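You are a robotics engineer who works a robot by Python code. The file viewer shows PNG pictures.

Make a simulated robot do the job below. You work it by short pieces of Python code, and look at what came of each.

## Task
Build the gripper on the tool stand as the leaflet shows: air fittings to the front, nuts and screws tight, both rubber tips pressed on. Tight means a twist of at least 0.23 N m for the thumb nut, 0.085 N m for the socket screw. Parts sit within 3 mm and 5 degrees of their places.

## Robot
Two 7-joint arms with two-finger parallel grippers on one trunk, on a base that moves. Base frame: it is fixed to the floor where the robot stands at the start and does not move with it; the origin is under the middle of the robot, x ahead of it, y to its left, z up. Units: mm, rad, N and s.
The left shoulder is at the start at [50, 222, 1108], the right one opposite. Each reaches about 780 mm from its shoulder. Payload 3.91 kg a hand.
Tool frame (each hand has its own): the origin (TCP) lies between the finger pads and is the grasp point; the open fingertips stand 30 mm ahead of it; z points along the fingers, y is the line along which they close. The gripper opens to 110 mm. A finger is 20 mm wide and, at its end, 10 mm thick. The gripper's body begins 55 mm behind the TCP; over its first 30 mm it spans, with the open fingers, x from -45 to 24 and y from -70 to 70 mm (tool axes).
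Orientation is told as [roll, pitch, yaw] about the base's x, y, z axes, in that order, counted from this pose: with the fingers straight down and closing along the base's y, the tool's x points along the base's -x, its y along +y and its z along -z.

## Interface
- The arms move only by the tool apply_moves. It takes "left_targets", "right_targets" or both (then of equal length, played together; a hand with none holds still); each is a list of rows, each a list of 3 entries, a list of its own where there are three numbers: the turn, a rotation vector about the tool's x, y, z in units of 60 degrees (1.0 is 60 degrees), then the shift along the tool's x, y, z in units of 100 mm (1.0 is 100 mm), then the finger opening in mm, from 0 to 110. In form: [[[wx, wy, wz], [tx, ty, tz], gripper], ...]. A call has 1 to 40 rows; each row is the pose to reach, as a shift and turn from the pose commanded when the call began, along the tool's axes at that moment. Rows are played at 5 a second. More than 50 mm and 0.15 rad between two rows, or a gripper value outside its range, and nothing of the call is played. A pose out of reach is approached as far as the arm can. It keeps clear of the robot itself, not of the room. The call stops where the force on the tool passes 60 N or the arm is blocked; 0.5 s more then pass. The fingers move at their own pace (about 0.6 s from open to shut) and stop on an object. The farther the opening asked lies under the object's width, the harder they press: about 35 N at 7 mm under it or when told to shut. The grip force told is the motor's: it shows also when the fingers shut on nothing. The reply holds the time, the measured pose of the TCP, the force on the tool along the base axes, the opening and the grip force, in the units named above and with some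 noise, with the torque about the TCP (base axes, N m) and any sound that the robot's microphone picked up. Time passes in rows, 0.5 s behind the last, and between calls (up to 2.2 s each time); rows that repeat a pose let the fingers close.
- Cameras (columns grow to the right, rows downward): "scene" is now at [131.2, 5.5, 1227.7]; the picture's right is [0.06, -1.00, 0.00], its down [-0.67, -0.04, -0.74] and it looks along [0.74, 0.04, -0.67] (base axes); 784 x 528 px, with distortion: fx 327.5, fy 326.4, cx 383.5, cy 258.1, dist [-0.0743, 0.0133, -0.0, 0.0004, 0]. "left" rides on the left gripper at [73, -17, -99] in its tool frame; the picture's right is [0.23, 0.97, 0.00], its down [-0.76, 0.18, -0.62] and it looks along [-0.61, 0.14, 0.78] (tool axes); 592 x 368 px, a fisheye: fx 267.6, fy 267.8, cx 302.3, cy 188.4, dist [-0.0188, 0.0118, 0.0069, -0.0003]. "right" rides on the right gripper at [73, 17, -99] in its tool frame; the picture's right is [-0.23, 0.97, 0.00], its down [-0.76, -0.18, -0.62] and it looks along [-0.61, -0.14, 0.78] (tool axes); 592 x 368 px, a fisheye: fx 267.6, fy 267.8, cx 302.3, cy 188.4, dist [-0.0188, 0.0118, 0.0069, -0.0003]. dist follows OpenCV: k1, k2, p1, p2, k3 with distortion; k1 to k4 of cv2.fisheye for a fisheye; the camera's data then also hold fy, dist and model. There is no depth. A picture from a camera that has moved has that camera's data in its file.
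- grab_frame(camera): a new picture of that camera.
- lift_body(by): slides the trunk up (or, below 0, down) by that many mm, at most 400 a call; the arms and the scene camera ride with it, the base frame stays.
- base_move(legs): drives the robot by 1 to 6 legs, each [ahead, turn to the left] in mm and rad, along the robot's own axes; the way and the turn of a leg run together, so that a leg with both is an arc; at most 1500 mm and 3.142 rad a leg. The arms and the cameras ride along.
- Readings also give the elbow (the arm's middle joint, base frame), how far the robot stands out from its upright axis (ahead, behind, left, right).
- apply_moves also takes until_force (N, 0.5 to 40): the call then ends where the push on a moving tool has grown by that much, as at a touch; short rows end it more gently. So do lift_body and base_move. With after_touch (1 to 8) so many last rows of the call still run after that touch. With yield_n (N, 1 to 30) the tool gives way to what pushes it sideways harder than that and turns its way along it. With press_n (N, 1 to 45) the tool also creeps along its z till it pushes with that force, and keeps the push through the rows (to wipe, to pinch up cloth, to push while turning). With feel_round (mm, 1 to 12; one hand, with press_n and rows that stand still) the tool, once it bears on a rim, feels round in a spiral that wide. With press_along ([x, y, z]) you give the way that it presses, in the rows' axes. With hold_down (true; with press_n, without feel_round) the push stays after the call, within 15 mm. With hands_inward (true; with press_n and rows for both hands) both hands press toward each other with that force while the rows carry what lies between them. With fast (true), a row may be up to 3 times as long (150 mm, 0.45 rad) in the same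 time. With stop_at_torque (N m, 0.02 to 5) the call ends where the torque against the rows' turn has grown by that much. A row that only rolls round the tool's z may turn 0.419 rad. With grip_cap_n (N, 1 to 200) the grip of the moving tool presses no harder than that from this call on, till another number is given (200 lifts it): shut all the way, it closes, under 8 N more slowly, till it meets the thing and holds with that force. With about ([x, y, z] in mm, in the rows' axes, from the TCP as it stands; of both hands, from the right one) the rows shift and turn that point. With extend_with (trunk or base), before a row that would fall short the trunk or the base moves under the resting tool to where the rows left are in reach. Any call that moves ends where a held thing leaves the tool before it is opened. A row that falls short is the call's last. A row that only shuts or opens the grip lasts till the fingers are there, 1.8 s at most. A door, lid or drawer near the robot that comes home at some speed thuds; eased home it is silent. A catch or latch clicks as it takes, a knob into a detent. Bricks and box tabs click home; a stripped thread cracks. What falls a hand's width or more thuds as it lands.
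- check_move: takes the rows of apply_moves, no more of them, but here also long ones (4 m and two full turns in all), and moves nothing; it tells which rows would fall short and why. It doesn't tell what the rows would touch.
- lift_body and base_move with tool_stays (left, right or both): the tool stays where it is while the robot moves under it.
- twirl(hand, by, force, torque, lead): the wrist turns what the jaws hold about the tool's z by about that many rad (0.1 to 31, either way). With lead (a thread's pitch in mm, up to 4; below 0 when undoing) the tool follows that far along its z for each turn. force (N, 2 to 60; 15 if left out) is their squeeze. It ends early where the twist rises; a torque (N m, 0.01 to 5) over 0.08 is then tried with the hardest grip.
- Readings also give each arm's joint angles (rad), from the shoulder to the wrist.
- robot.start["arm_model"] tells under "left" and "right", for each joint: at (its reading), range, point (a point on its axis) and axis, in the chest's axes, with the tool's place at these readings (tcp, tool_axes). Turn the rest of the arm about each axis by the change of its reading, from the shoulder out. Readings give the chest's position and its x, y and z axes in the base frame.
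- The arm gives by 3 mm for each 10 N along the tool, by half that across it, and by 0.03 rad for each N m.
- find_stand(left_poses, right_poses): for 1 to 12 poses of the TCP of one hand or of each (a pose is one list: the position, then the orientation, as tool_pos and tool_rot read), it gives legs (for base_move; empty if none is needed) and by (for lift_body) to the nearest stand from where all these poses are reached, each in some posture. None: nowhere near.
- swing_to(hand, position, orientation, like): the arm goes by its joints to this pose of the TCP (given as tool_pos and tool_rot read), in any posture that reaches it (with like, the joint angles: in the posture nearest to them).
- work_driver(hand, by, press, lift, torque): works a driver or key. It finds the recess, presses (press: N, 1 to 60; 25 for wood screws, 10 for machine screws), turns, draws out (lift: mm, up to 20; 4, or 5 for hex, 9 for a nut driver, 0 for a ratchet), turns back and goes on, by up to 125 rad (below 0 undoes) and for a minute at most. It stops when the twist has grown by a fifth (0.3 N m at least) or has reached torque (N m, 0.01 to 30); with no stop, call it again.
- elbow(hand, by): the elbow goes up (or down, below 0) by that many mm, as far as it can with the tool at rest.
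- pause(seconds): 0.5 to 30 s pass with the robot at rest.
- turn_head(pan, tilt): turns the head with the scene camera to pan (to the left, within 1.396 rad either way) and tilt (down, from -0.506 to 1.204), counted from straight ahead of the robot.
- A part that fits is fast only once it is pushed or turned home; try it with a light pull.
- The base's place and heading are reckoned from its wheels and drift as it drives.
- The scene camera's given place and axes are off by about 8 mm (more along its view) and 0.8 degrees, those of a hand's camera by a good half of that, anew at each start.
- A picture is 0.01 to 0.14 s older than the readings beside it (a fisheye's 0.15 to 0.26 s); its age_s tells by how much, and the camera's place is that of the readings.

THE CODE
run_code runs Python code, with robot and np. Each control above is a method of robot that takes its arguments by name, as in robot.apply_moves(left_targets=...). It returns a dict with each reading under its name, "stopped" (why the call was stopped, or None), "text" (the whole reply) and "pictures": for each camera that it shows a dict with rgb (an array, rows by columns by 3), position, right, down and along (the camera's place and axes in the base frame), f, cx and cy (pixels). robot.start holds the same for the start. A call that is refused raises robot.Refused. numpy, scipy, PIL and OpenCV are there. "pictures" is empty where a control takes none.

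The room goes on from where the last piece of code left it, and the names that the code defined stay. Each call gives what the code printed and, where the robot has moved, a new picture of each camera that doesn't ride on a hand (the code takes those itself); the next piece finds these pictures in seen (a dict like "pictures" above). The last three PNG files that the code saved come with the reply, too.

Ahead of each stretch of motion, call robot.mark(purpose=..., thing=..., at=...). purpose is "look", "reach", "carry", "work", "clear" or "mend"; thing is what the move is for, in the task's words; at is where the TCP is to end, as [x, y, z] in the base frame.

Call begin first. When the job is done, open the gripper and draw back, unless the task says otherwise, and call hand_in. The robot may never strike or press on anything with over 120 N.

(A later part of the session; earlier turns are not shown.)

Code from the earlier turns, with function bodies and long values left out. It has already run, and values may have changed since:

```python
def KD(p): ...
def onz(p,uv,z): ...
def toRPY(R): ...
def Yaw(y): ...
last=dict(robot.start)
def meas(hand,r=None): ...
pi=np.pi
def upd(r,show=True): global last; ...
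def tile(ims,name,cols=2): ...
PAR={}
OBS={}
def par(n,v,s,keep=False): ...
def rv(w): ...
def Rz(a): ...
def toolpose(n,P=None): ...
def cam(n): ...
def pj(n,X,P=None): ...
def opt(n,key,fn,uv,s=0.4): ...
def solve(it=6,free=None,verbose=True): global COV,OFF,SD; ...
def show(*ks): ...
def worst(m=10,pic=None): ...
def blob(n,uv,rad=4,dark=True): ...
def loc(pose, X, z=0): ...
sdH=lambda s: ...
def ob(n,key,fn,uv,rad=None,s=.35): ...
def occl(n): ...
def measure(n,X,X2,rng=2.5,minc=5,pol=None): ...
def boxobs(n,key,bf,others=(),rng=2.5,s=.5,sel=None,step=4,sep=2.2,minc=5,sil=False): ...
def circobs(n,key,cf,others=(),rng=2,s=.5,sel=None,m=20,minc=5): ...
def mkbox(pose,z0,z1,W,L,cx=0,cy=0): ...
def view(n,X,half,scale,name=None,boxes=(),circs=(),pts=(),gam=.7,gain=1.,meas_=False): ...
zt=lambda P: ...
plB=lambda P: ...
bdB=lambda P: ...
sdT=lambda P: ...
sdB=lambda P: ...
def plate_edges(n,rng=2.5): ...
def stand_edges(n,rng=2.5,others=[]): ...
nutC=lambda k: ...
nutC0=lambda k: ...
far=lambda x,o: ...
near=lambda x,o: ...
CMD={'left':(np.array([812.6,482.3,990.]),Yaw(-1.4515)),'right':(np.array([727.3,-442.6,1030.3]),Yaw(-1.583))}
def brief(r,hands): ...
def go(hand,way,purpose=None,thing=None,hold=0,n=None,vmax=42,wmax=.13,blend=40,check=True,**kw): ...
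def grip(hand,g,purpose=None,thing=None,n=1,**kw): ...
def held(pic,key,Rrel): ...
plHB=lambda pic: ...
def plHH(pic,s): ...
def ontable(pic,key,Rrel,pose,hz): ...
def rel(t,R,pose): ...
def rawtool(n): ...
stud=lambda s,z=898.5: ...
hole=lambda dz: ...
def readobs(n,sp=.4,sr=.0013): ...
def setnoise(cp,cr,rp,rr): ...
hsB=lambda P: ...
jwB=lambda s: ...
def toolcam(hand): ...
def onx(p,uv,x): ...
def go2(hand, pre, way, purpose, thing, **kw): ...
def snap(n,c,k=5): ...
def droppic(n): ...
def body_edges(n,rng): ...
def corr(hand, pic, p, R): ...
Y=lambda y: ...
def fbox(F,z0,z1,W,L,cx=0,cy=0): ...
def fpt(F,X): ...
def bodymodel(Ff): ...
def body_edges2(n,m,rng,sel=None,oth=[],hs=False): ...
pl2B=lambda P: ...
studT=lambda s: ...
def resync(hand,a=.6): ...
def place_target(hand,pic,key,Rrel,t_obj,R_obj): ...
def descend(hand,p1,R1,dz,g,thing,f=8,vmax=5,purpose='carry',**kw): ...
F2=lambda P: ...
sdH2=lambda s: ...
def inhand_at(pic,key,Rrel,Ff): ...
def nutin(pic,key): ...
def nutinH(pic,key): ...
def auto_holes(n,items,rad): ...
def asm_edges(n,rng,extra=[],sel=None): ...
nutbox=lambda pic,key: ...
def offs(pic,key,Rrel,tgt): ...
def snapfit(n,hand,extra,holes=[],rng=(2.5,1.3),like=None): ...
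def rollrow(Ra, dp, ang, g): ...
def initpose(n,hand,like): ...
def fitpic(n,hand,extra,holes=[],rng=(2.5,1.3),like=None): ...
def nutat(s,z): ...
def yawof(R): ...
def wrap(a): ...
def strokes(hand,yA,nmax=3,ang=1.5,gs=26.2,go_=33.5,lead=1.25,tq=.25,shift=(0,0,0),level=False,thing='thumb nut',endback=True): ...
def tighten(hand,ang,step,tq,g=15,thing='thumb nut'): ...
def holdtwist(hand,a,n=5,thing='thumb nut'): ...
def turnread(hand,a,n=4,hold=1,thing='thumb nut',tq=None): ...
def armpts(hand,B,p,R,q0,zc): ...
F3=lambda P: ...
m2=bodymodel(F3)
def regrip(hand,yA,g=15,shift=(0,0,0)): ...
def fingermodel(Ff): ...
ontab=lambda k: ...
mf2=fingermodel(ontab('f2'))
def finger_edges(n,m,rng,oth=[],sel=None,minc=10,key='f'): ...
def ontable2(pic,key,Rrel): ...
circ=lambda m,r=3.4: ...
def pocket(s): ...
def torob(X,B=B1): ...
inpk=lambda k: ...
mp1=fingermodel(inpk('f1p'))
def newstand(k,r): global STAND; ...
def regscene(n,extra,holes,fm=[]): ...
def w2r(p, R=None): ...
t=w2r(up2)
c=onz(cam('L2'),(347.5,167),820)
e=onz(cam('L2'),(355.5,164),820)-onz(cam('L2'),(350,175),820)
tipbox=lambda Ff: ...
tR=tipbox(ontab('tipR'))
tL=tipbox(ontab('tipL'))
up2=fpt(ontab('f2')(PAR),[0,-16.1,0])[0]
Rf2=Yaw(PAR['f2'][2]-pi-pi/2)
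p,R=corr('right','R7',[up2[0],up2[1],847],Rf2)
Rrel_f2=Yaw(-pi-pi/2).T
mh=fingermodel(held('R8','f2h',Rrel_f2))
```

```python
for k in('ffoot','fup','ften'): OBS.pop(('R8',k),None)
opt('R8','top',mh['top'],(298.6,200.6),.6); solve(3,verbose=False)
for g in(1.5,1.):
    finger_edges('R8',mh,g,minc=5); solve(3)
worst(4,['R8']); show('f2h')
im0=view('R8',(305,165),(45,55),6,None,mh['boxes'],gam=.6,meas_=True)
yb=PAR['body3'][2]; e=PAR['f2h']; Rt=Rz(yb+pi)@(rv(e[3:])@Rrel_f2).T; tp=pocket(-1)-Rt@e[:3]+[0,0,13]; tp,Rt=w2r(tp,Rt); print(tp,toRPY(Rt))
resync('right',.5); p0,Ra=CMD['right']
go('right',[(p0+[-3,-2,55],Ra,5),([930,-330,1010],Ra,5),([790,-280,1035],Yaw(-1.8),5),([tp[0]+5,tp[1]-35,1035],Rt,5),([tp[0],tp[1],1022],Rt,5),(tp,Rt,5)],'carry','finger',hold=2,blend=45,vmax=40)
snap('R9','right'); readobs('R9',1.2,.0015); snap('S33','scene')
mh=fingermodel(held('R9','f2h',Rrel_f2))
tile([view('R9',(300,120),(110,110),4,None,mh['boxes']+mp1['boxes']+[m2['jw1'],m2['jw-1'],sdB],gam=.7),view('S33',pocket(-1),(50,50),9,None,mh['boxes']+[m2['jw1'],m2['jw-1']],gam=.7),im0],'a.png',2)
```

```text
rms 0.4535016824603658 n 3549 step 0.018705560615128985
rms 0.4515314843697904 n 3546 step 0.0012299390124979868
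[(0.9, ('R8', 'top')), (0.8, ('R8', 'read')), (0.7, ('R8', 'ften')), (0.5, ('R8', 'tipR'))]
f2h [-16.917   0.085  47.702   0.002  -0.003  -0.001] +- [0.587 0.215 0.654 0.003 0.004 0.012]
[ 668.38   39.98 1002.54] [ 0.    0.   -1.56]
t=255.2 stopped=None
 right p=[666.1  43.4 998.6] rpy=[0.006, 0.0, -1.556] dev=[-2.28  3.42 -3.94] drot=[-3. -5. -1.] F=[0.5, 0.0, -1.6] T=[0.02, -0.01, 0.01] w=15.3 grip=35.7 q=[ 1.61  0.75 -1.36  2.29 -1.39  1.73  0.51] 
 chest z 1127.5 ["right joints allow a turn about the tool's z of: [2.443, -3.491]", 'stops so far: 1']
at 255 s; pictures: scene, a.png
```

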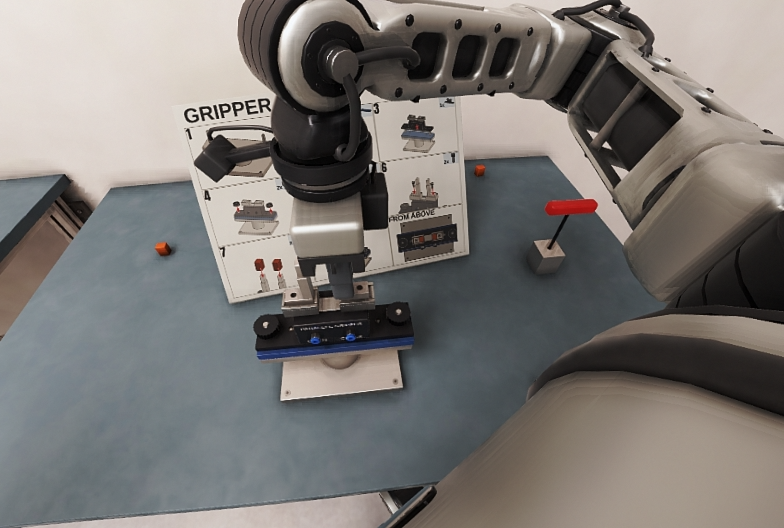

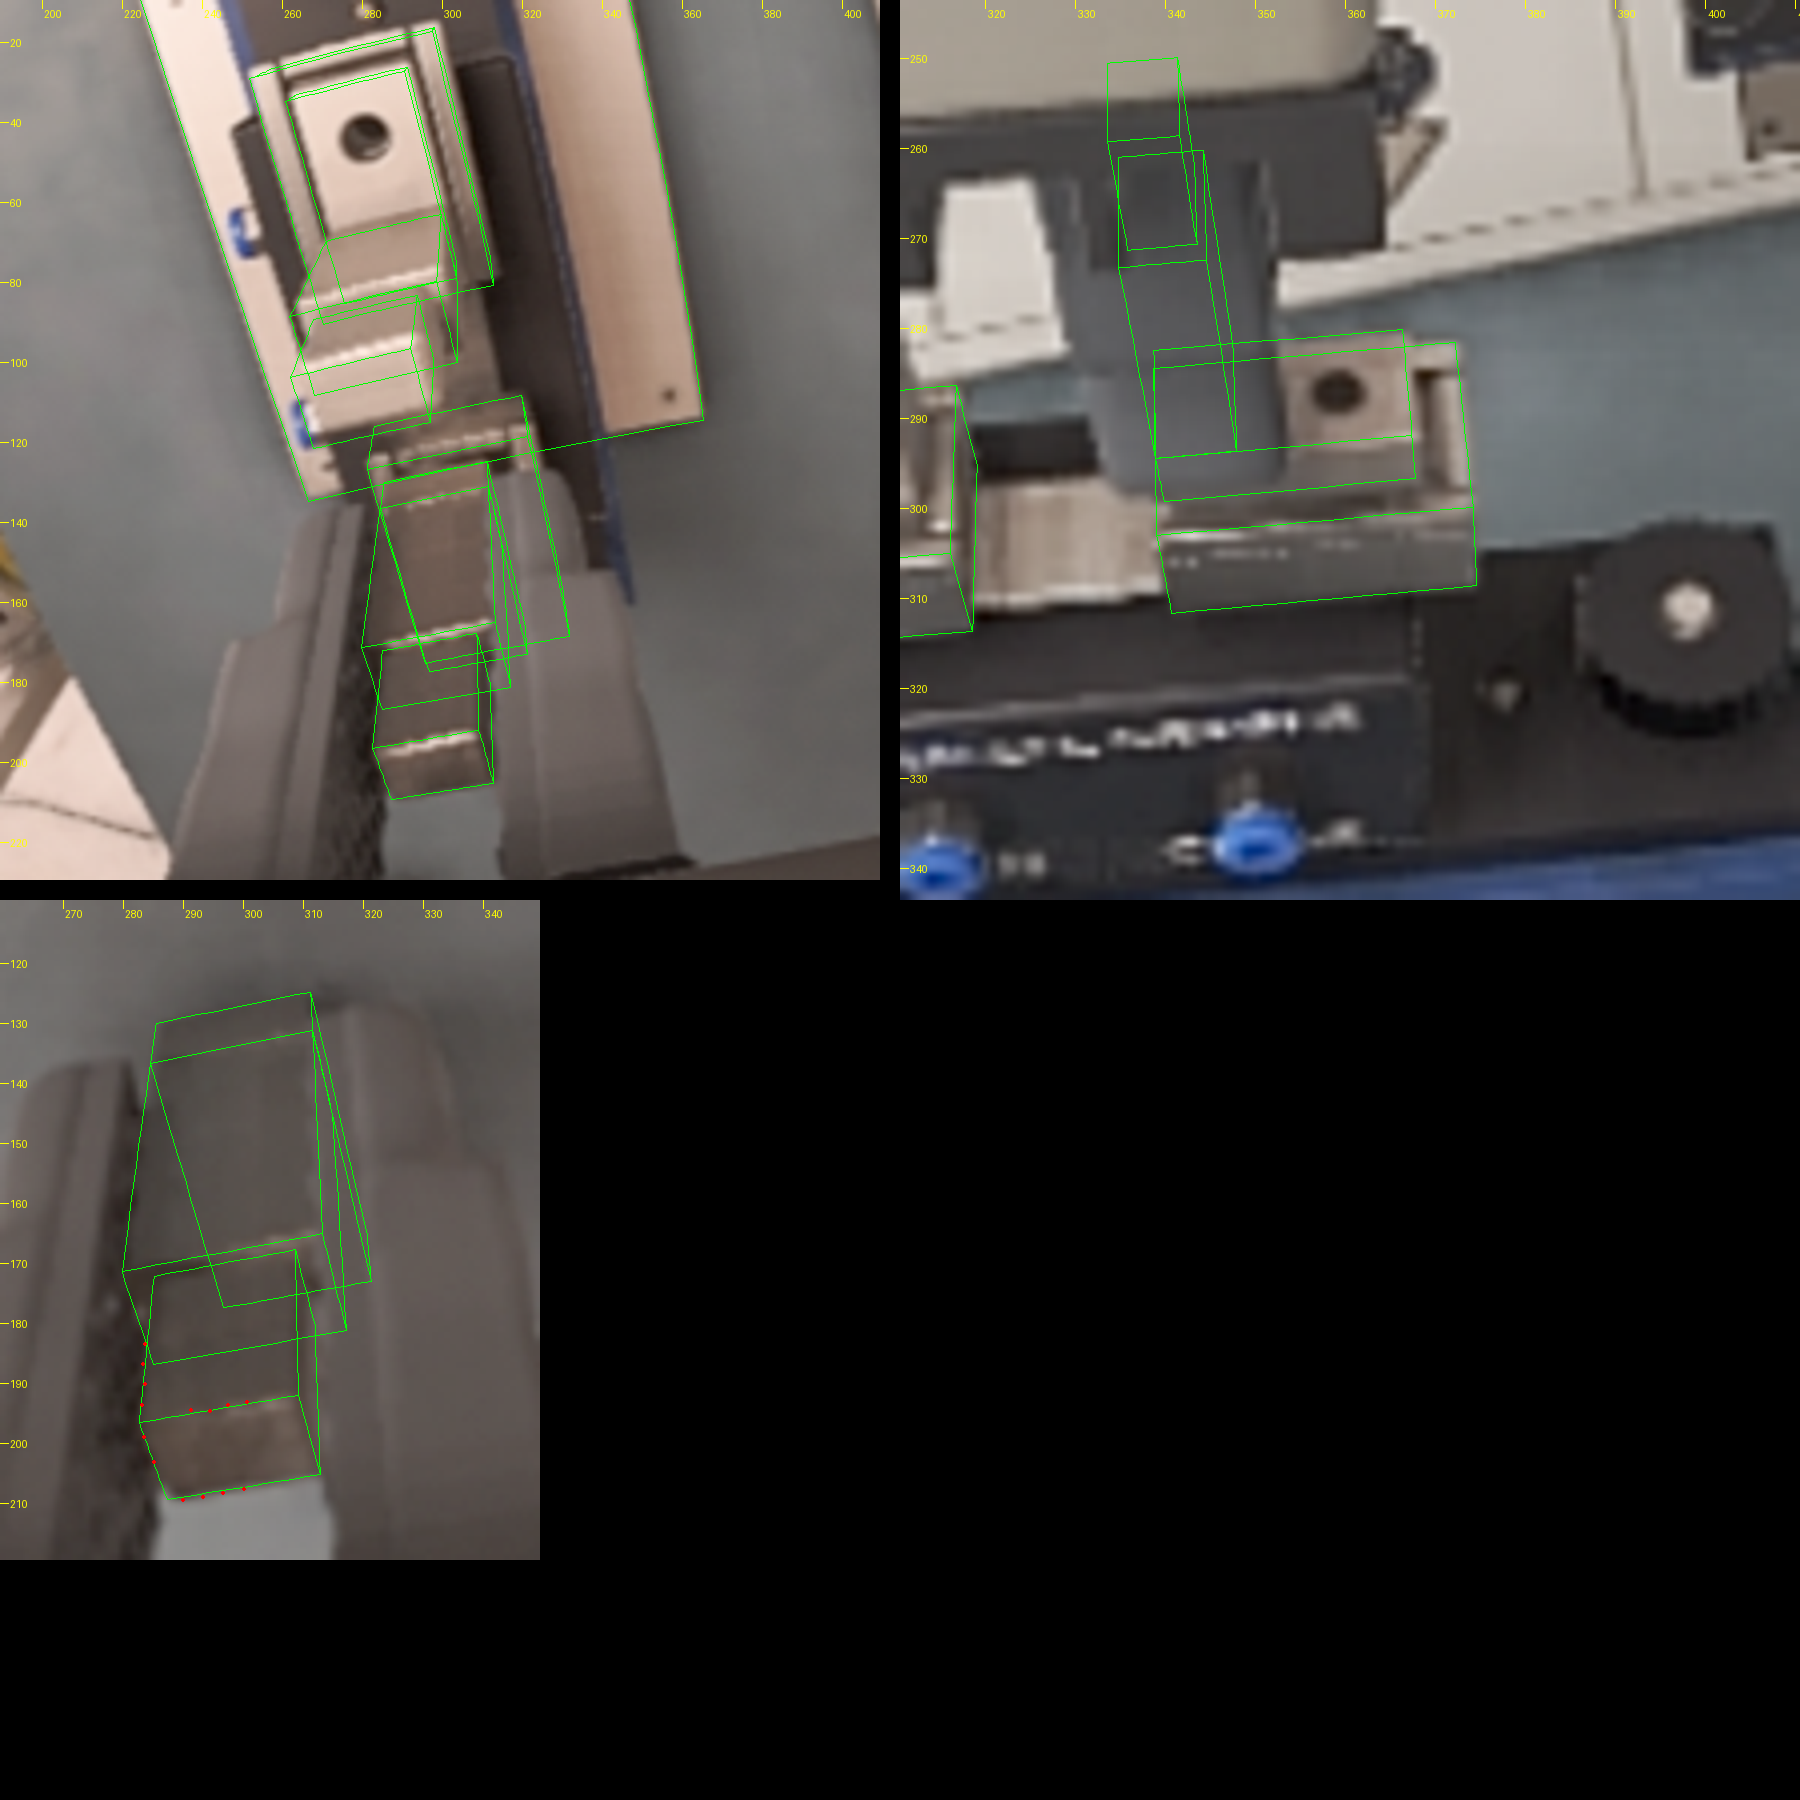

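```python
ob('R9','f1h',mp1['hole'],(280.7,43.8),8,s=.6); ob('R9','sR2',sdH2(-1),(356.5,108),3.5); opt('R9','f1t',mp1['top'],(281,106),.7); opt('R9','top',mh['top'],(298.4,200.6),.6)
auto_holes('S33',[('sL',sdH(1)),('sR',sdH(-1)),('f1h',mp1['hole'])],4); ob('S33','f2h',mh['hole'],(359.2,287),4.5)
solve(3)
for g in(1.5,1.):
    asm_edges('R9',g,mh['boxes']+mp1['boxes']); finger_edges('R9',mh,g,minc=6); finger_edges('R9',mp1,g,[m2['jw1']],key='p1'); asm_edges('S33',g,mh['boxes']+mp1['boxes']); solve(3)
worst(5,['R9','S33']); show('f2h','body3','f1p','zf','fg')
d=pocket(-1)-held('R9','f2h',Rrel_f2)(PAR)[0]; t_,R_=held('R9','f2h',Rrel_f2)(PAR)
print('pocket - finger',d,rel(t_,R_@Rz(pi),PAR['body3'])[1],toolpose('R9')[0])
tile([view('R9',(295,110),(50,100),5,None,mh['boxes']+mp1['boxes']+[m2['jw1'],m2['jw-1']],gam=.7,meas_=True),view('S33',pocket(-1),(30,30),12,None,mh['boxes']+[m2['jw-1']],gam=.7)],'a.png',2)
```

```text
sL [-0.1 -0.2]; sR [ 0.  -0.1]; f1h [-0.1 -0. ]; rms 0.4515275209744991 n 3568 step 0.02916556555536993
rms 0.46155013383431825 n 3837 step 0.024227231007475626
rms 0.4518720288160995 n 3826 step 0.008561686546780141
[(1.3, ('S33', 'f2h')), (0.9, ('R9', 'p1up')), (0.9, ('R9', 'top')), (0.8, ('R9', 'jw-1')), (0.8, ('R9', 'sR2'))]
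f2h [-16.944   0.034  47.698   0.003  -0.002  -0.006] +- [0.368 0.201 0.565 0.003 0.004 0.011]
body3 [668.021  61.469   0.022] +- [0.187 0.226 0.001]
f1p [667.879  98.038   0.026] +- [0.211 0.251 0.005]
zf [942.531] +- [0.491]
fg [15.839  8.994 20.911  9.564 43.87  11.079  7.38  61.563] +- [0.105 0.119 0.142 0.161 0.419 0.099 0.061 0.327]
pocket - finger [ 2.24 -1.66 -8.79] [-4.33 -2.83  1.9 ] [665.98  43.04 998.31]
at 255 s; pictures: a.png
```

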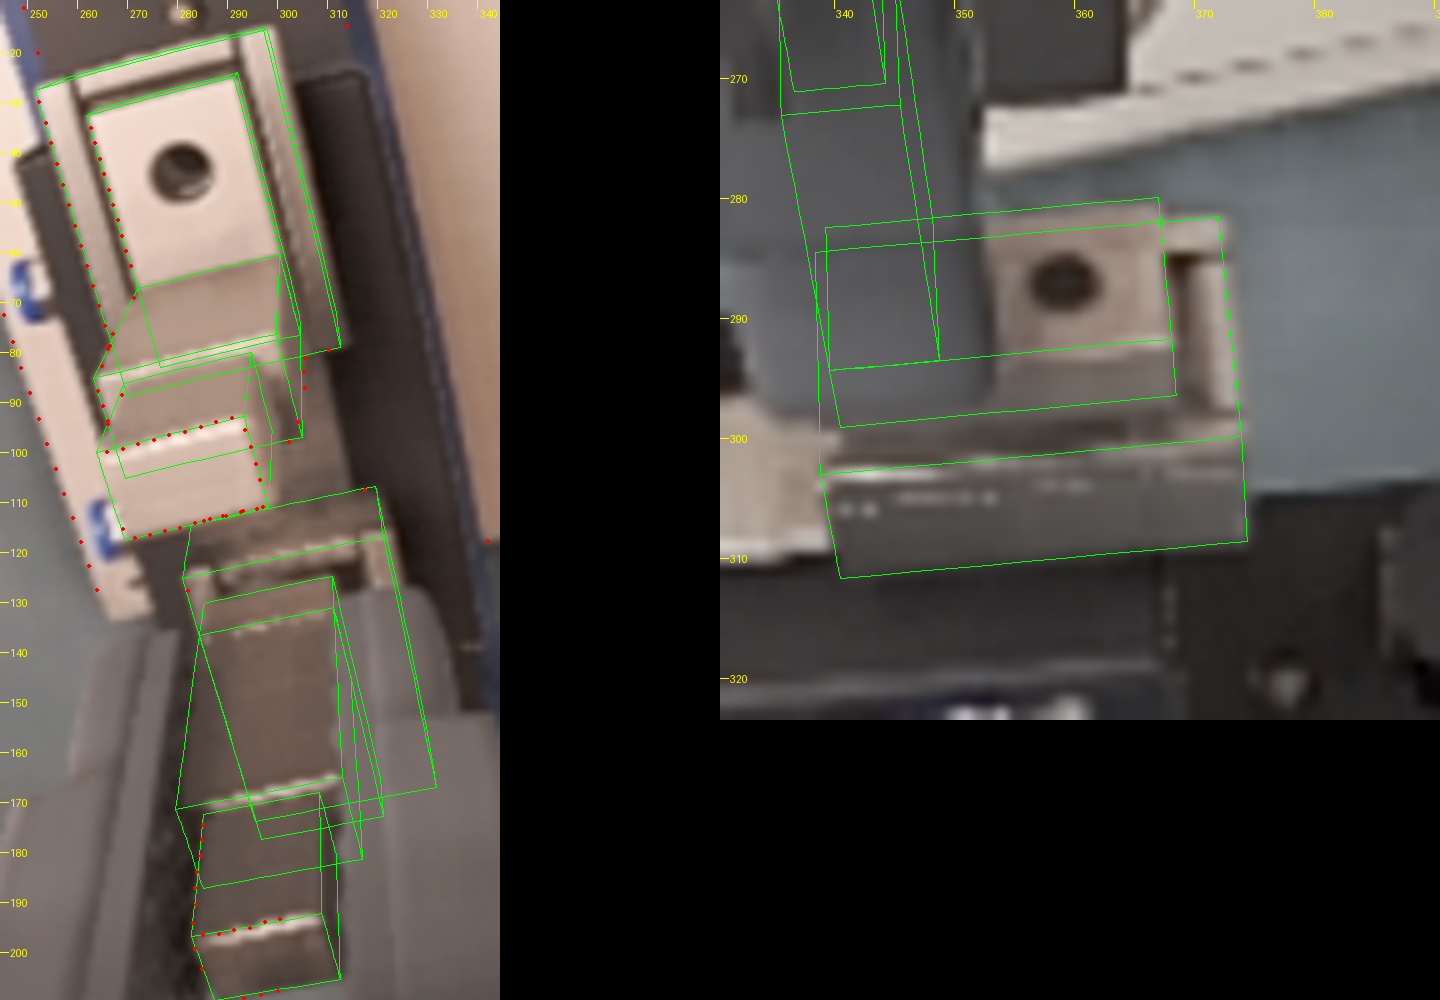

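```python
p0,Ra=CMD['right']; Ra=rv(np.array([.003,.002,0]))@Ra
go('right',[(p0+[d[0]*.85,d[1]*.85,-1],Ra,5)],'carry','finger',n=2,hold=2)
snap('R10','right'); mh=fingermodel(held('R10','f2h',Rrel_f2)); initpose('R10','right','R9'); readobs('R10',1.2,.0015)
def fitR(n,mh):
    u=pj(n,mp1['hole'](PAR))[0]; ob(n,'f1h',mp1['hole'],blob(n,u,9),8,s=.6); solve(2,free=lambda k:k=='n_'+n,verbose=False); auto_holes(n,[('sR2',sdH2(-1))],3.5)
    for g in(2,1.):
        asm_edges(n,g,mh['boxes']+mp1['boxes']); finger_edges(n,mp1,g,[m2['jw1']],key='p1'); solve(3,free=lambda k:k=='n_'+n,verbose=False)
    worst(4,[n]); t_,R_=held(n,'f2h',Rrel_f2)(PAR); d=pocket(-1)-t_; print('pocket - finger',d,rel(t_,R_@Rz(pi),PAR['body3'])[1],toolpose(n)[0]); return d
d=fitR('R10',mh)
if np.hypot(d[0],d[1])<1.3:
    p0,Ra=CMD['right']; r=descend('right',p0+[d[0]*.7,d[1]*.7,-.5],Ra,11,5,'finger',f=6,vmax=2)
    snap('R11','right'); mh=fingermodel(held('R11','f2h',Rrel_f2)); initpose('R11','right','R10'); readobs('R11',1.2,.0015); d=fitR('R11',mh); snap('S34','scene')
    tile([view('R11',(300,140),(40,40),9,None,gam=.7),view('S34',pocket(-1),(35,30),12,None,gam=.7)],'a.png',2)
```

```text
t=256.1 stopped=None
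 right p=[668.8  40.4 997.5] rpy=[0.001, 0.003, -1.555] dev=[-1.49  1.83 -4.04] drot=[-3. -1.  0.] F=[-0.1, 0.2, -0.1] T=[-0.02, -0.04, -0.01] w=15.3 grip=35.3 q=[ 1.6   0.77 -1.36  2.3  -1.4   1.73  0.48] 
 chest z 1127.5 ["right joints allow a turn about the tool's z of: [2.443, -3.491]", 'stops so far: 1']
sR2 [0.8 0.8]; [(1.1, ('R10', 'p1up')), (1.0, ('R10', 'read')), (0.9, ('R10', 'sR2')), (0.9, ('R10', 'p1ten'))]
pocket - finger [ 0.16 -0.27 -6.92] [3.55 3.53 3.71] [668.34  41.28 996.57]
t=258.0 stopped=stopped in row 7 (right hand): the force on the tool changed by as much as was asked; the commanded pose now lies on the row's line, as far along as the tool got
 right p=[668.5  40.4 991.6] rpy=[0.001, 0.005, -1.555] dev=[-1.9   2.02  1.56] drot=[-1. -1.  0.] F=[-0.6, 0.1, 1.1] T=[0.02, 0.02, 0.01] w=15.3 grip=35.3 q=[ 1.59  0.77 -1.36  2.3  -1.42  1.72  0.48] 
 chest z 1127.4 ["right joints allow a turn about the tool's z of: [2.443, -3.491]", 'stops so far: 1', "stopped in row 7 (right hand): the force on the tool changed by as much as was asked; the commanded pose now lies on the row's line, as far along as the tool got"]
sR2 [0.5 0.3]; [(1.0, ('R11', 'jw-1')), (0.9, ('R11', 'p1ten')), (0.7, ('R11', 'sR2')), (0.7, ('R11', 'bdB'))]
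pocket - finger [-0.6   0.18 -1.22] [1.48 2.26 3.84] [669.04  40.92 990.84]
at 258 s; pictures: scene, a.png
```

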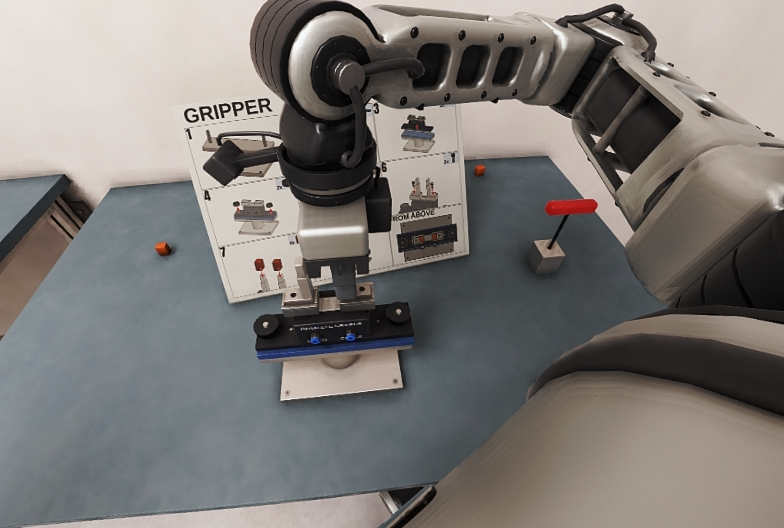

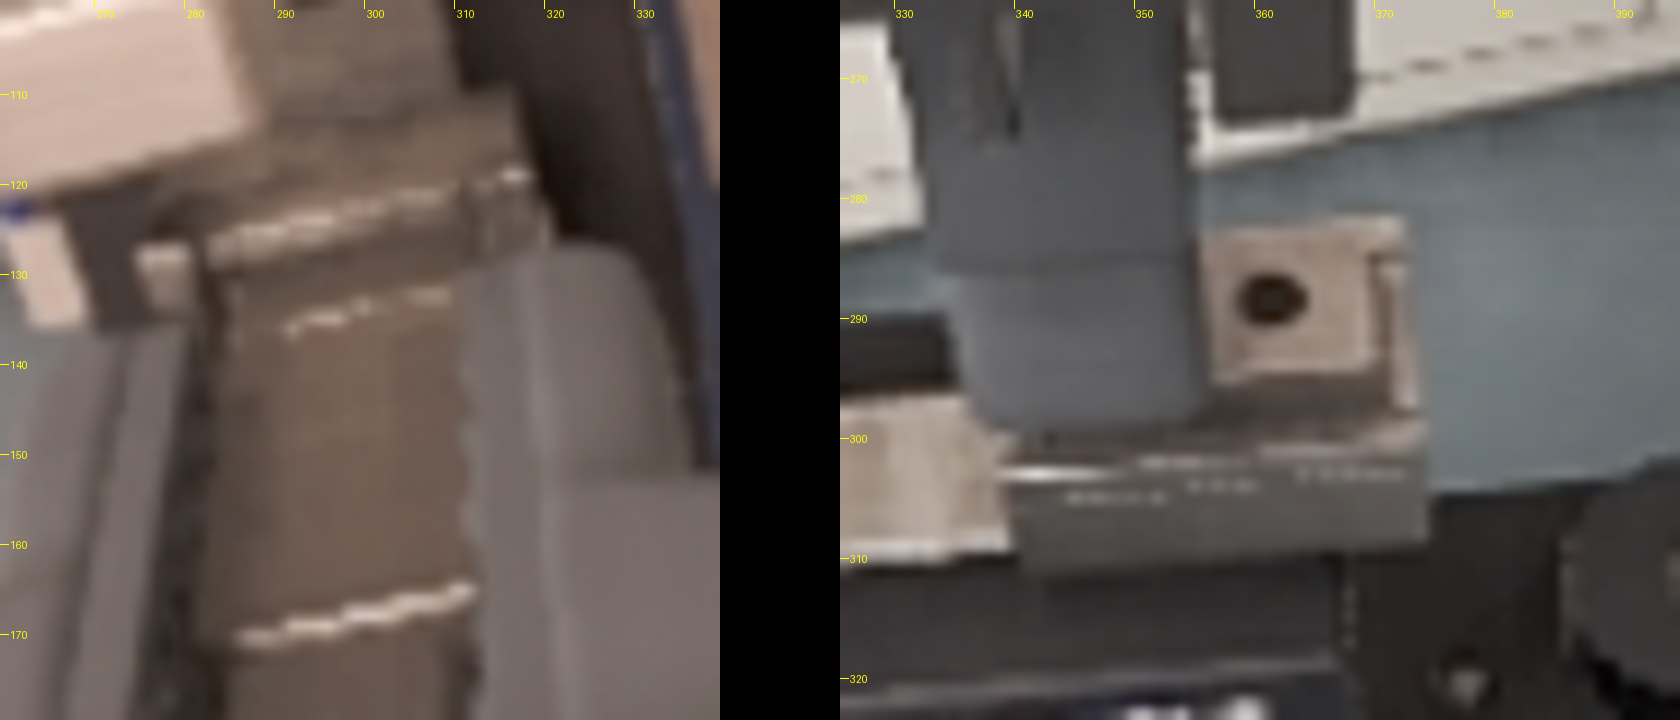

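```python
p0,Ra=CMD['right']
go2('right',[(p0,Ra,30),(p0,Ra,30)],[(p0+[0,0,58],Ra,30)],'clear','finger')
robot.mark(purpose='reach',thing='socket screw',at=[630,-160,1046])
r=upd(robot.base_move(legs=[[0,-.63]]))
r=upd(robot.turn_head(pan=.05,tilt=.87),False); print(r['head pan, tilt'])
newstand(3,last); snap('S35','scene'); snap('R12','right'); readobs('R12',1.2,.0015)
B3=(*last['chest position'][:2],np.arctan2(last['chest axes'][0][1],last['chest axes'][0][0])); print(B3)
tile([view('R12',(296,184),(296,184),2,None,gam=.8),view('S35',pocket(1)+[0,-37,15],(75,40),8,None,mp1['boxes'],gam=.8)],'a.png',1)
```

```text
t=259.7 stopped=None
 right p=[ 669.    38.  1049.3] rpy=[0.001, 0.005, -1.555] dev=[-1.4  -0.38 -0.3 ] drot=[-1. -1.  0.] F=[0.8, -0.2, 0.2] T=[0.01, 0.0, -0.04] w=30.1 grip=0.0 q=[ 1.73  0.75 -1.29  2.24 -1.23  1.8   0.48] 
 chest z 1125.2 ["right joints allow a turn about the tool's z of: [2.618, -3.491]", 'stops so far: 1']
clock: 261.8
left_tool_pos: [696.3, 365.5, 1009.2]
left_tool_rot: [-0.001, -0.003, -1.358]
left_wrist_force: [-0.2, -0.6, 0.4]
left_wrist_torque: [0.02, 0.02, -0.03]
left_gripper_width: 35.1
left_finger_force: 0.1
left_joint angles: [1.204, 1.529, -0.93, 2.065, 1.693, -1.819, -0.737]
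left_elbow: [457.4, 511.0, 1127.4]
right_tool_pos: [633.1, -155.5, 1048.3]
right_tool_rot: [0.002, 0.005, -2.156]
right_wrist_force: [0.0, 0.7, 0.0]
right_wrist_torque: [-0.03, 0.0, 0.03]
right_gripper_width: 30.1
right_finger_force: 0.0
right_joint angles: [1.728, 0.756, -1.286, 2.239, -1.234, 1.798, 0.48]
right_elbow: [583.6, -433.9, 1167.6]
trunk travel left (down, up): [-367.0, 115.0]
robot x, y, heading: [339.1, 1.5, -0.068]
stands out: [390.0, 293.0, 580.0, 478.0]
chest position: [338.4, 1.0, 1125.2]
chest axes: [[0.9973, -0.0729, 0.0], [0.0729, 0.9973, -0.0002], [0.0, 0.0002, 1.0]]
head pan, tilt: [-0.621, 0.85]
stops so far: 1
[0.051, 0.869]
(338.4, 0.9, np.float64(-0.07336652639030697))
at 263 s; pictures: scene, a.png
```

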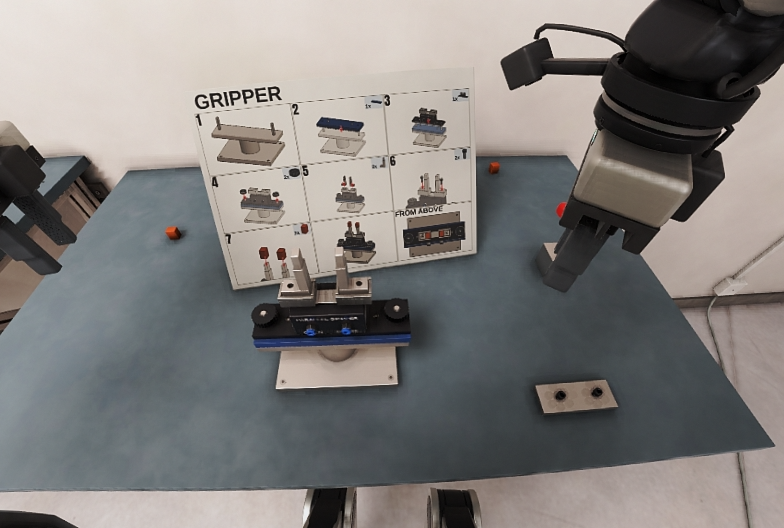

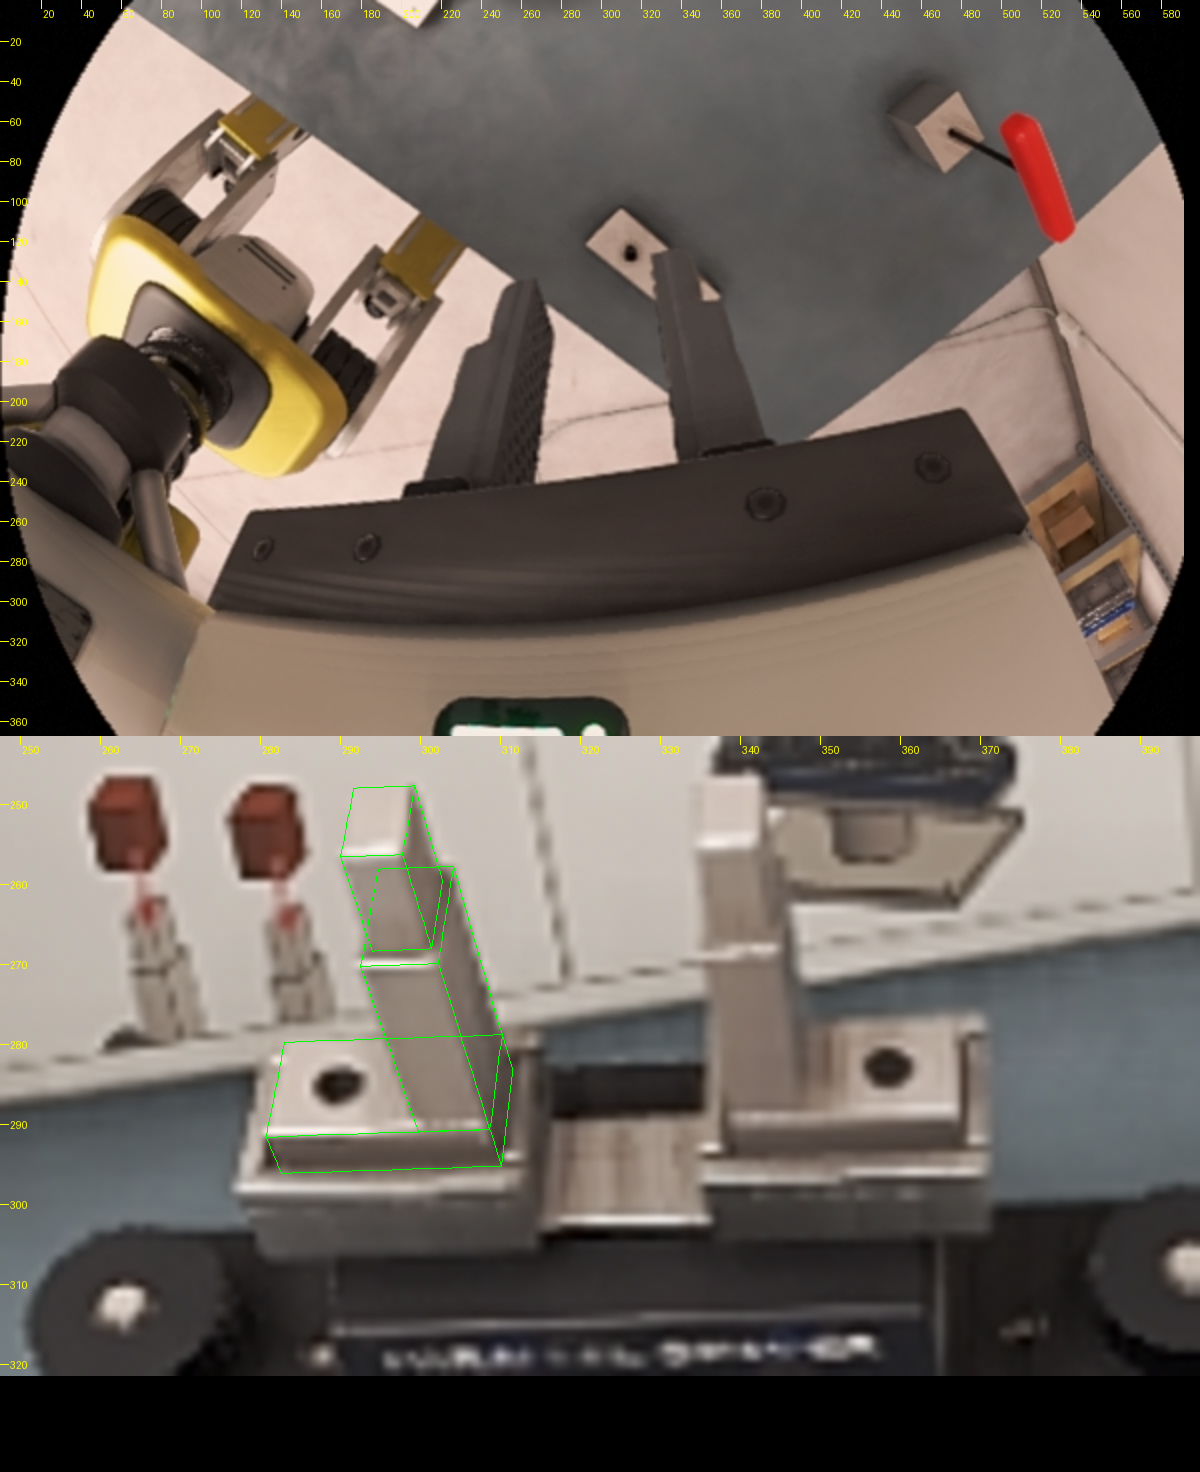

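```python
par('f2p',[*pocket(-1)[:2],PAR['body3'][2]+pi],np.array([1,1,.03])); mp2=fingermodel(inpk('f2p'))
FB=mp1['boxes']+mp2['boxes']; FM=[('p1',mp1,[m2['jw1']]+mp2['boxes']),('p2',mp2,[m2['jw-1']]+mp1['boxes'])]
OBS[('R11','inh')]=inhand_at('R11','f2h',Rrel_f2,inpk('f2p'))
regscene('S35',FB,[('sL',sdH(1)),('sR',sdH(-1)),('f1h',mp1['hole']),('f2h',mp2['hole'])],FM)
par('hold',[587,-250,.06],np.array([20,20,.3])); par('hd_d',[100,44,10],10)
hdB=lambda P:mkbox(P['hold'],zt(P),zt(P)+P['hd_d'][2],P['hd_d'][1],P['hd_d'][0])
hc=lambda sx,sy:(lambda P:loc(P['hold'],[sx*P['hd_d'][1]/2,sy*P['hd_d'][0]/2,P['hd_d'][2]],zt(P)))
for sx,sy,uv in((1,1,(546.8,399.2)),(1,-1,(621.8,397.3)),(-1,-1,(633.8,426.4)),(-1,1,(554.8,429.3))): opt('S2','hc%d%d'%(sx,sy),hc(sx,sy),uv,.5)
opt('R0','hc',hc(-1,1),(237.8,144.5),.6);opt('R0','hc2',hc(1,1),(246,163),.6);opt('R1','hc',hc(1,-1),(416,34),.6)
opt('R12','keyb',lambda P:P['keyb'],(475,65.3),1.); auto_holes('R12',[('sR',sdH(-1))],3)
solve(3)
for g in(2,1.2):
    for n in('S2','S35','R12','L22','R1','S30'): boxobs(n,'hd',hdB,rng=g,sel=lambda l,u:l[2]==1,sep=.5)
    solve(3)
show('hold','hd_d','f2p','f1p','zf','st3')
c1=loc(PAR['hold'],[0,25,818])[0];c2=loc(PAR['hold'],[0,-25,818])[0]
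tile([view(n,c,(14,14),14,None,gam=.5,pts=[c]) for n,c in(('S35',c1),('S35',c2),('R12',c1),('L22',c1),('R1',c2),('R0',c1),('L0',c1),('L0',c2))],'a.png',4)
```

```text
sL [-0.1 -0.3]; sR [-0.1 -0.4]; f1h [-0.4 -0.1]; f2h [ 0.  -0.7]; [(1.1, ('S35', 'p2foot')), (1.1, ('S35', 'p2ten')), (1.1, ('S35', 'f2h')), (1.0, ('S35', 'p2up'))]
st3 [ 0.0941  1.208  -0.0006] +- [0.607 0.773 0.002]
sR [-1.7 -0.4]; rms 0.4587901656981019 n 4373 step 0.09159052129838686
rms 0.45279908466802377 n 4576 step 0.011605459573717749
rms 0.45279941632493476 n 4576 step 0.0006003369077368512
hold [ 586.958 -249.922    0.031] +- [0.255 0.355 0.002]
hd_d [99.941 36.063  9.086] +- [0.22  0.113 0.472]
f2p [669.443  24.032   3.168] +- [0.251 0.277 0.009]
f1p [667.892  98.115   0.025] +- [0.19  0.233 0.003]
zf [942.402] +- [0.472]
st3 [ 0.2009 -0.5244  0.0019] +- [0.523 0.571 0.001]
at 263 s; pictures: a.png
```

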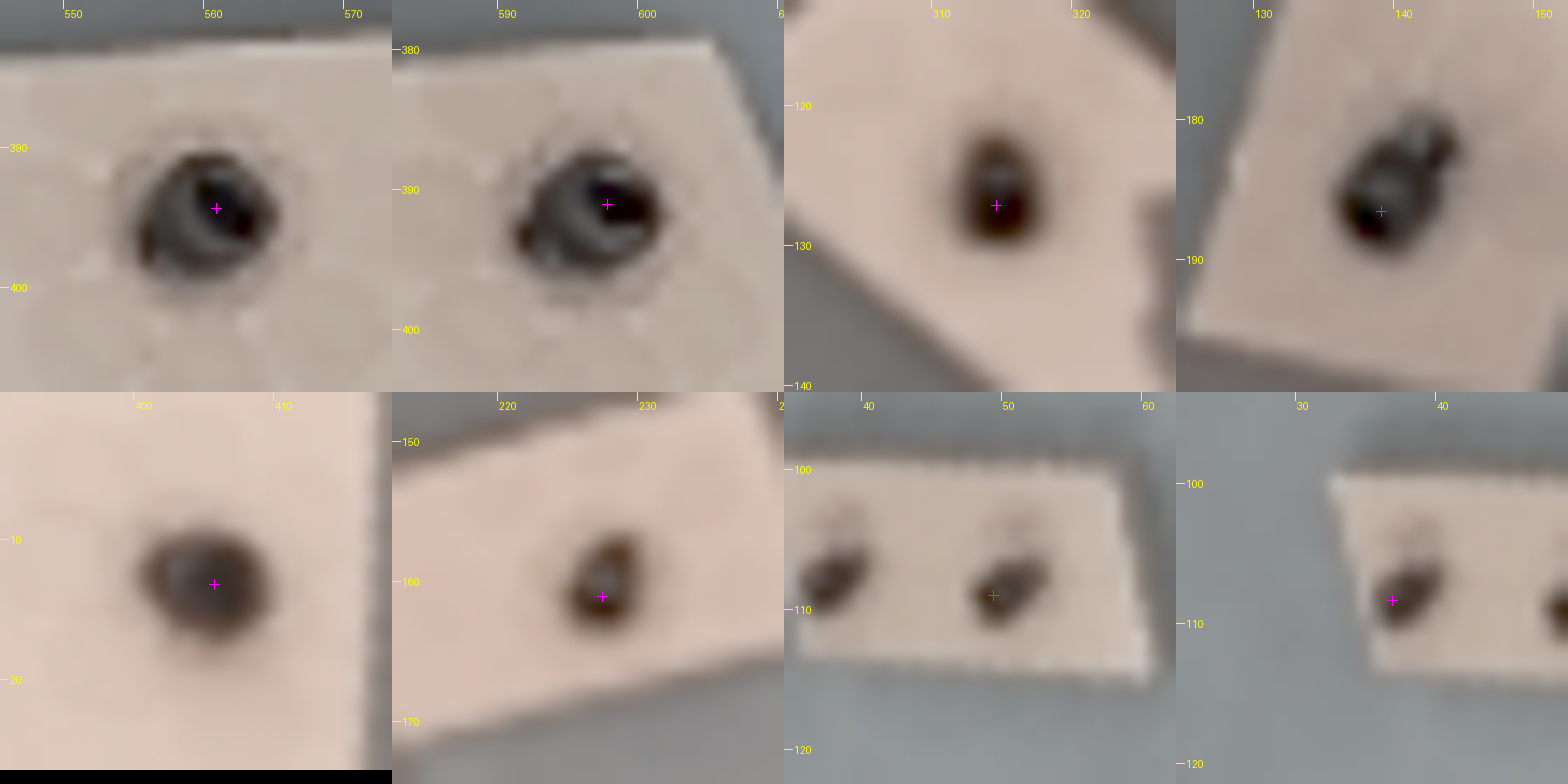

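```python
par('sc1',[*c1[:2]],1.5); par('sc2',[*c2[:2]],1.5); par('sc_d',[819.3,5,6],np.array([2,.4,.5]))  # top z, head radius, head height
CMD['right']=meas('right'); CMD['left']=meas('left')
Rs=Yaw(yb-pi/2); t,Rs_=w2r([c1[0],c1[1]+4,868],Rs)
go('right',[(t+[8,12,80],Yaw(-1.65),26),(t+[0,0,35],Rs_,24),(t,Rs_,24)],'reach','socket screw',hold=2,blend=25,vmax=36)
snap('R13','right'); readobs('R13',1.2,.0015)
scT=lambda k:(lambda P:(np.r_[P[k],P['sc_d'][0]],np.eye(3),P['sc_d'][1])); scB=lambda k:(lambda P:(np.r_[P[k],P['sc_d'][0]-P['sc_d'][2]],np.eye(3),P['sc_d'][1]))
tile([view('R13',(300,130),(70,70),5,None,[hdB],circs=[scT('sc1'),scT('sc2')],gam=.6),view('R13',np.r_[PAR['sc1'],816],(20,20),17,None,gam=.45)],'a.png')
```

```text
CHECK right hand would fall short: row 6 (row 6: joint 4 at its end (1 is at the shoulder); short by 12.0 mm and 0.017 rad; another posture of the arm reaches the last pose; with extend_with the robot looks for a place from which the rows are in reach)
at 263 s; pictures: scene, a.png
```

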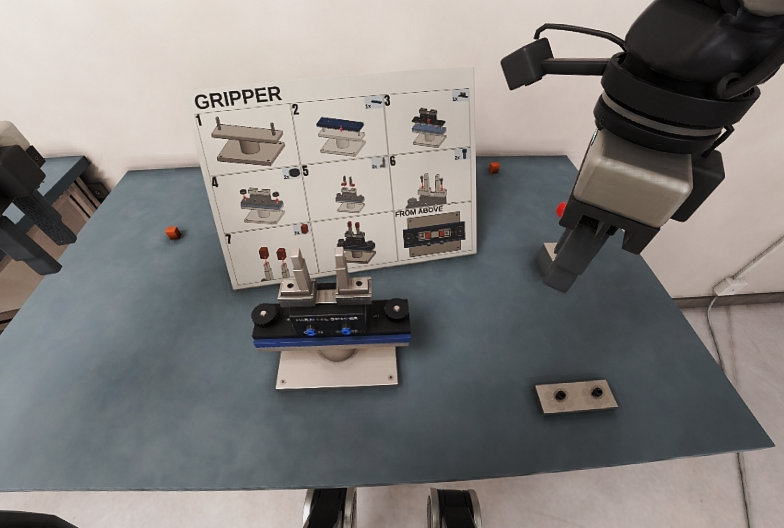

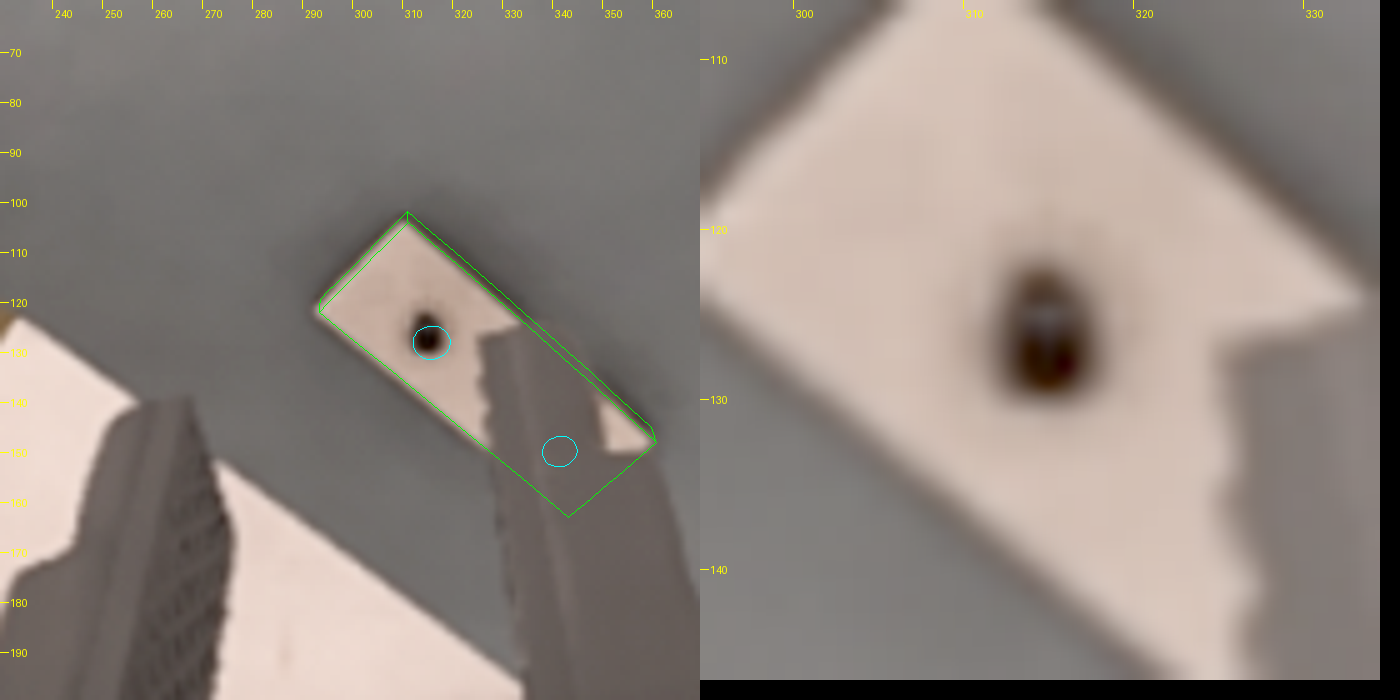

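```python
droppic('R13')
robot.mark(purpose='reach',thing='socket screw',at=meas('right')[0].tolist())
r=upd(robot.lift_body(by=60,tool_stays='both'),False); brief(r,['left','right'])
CMD['right']=meas('right'); CMD['left']=meas('left')
r=go('right',[(t+[22,20,90],Yaw(-1.65),26),(t+[0,0,35],Rs_,24),(t,Rs_,24)],'reach','socket screw',hold=2,blend=25,vmax=36)
if r:
    snap('R13','right'); readobs('R13',1.2,.0015)
    tile([view('R13',(300,130),(70,70),5,None,[hdB],circs=[scT('sc1'),scT('sc2')],gam=.6),view('R13',np.r_[PAR['sc1'],816],(20,20),17,None,gam=.45)],'a.png')
```

```text
t=264.9 stopped=None
 left p=[ 696.6  365.1 1008.7] rpy=[-0.003, -0.003, -1.358] dev=[ 0.1 -0.1 -0.5] drot=[0. 0. 0.] F=[-0.5, -0.8, -0.6] T=[-0.01, 0.02, 0.0] w=35.1 grip=0.0 q=[ 1.09  1.57 -1.03  2.1   1.6  -1.62 -0.75]
 right p=[ 633.5 -156.2 1048.2] rpy=[0.002, 0.004, -2.156] dev=[ 0.5 -0.4  0. ] drot=[-1.  1.  0.] F=[-0.8, 0.7, -0.3] T=[0.0, -0.02, 0.02] w=30.1 grip=0.0 q=[ 1.6   0.78 -1.38  2.31 -1.41  1.71  0.48] 
 chest z 1184.1 ['stops so far: 1']
t=267.2 stopped=None
 right p=[ 585.5 -218.8  869.1] rpy=[-0.002, 0.003, -1.554] dev=[-0.07  2.07  1.1 ] drot=[ 3.  2. -3.] F=[0.0, 0.3, -0.1] T=[0.0, 0.0, -0.01] w=24.7 grip=0.0 q=[ 1.19  1.08 -1.72  2.41 -2.06  1.39 -0.27] 
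 chest z 1182.1 ["right joints allow a turn about the tool's z of: [3.316, -2.793]", 'stops so far: 1']
at 267 s; pictures: scene, a.png
```

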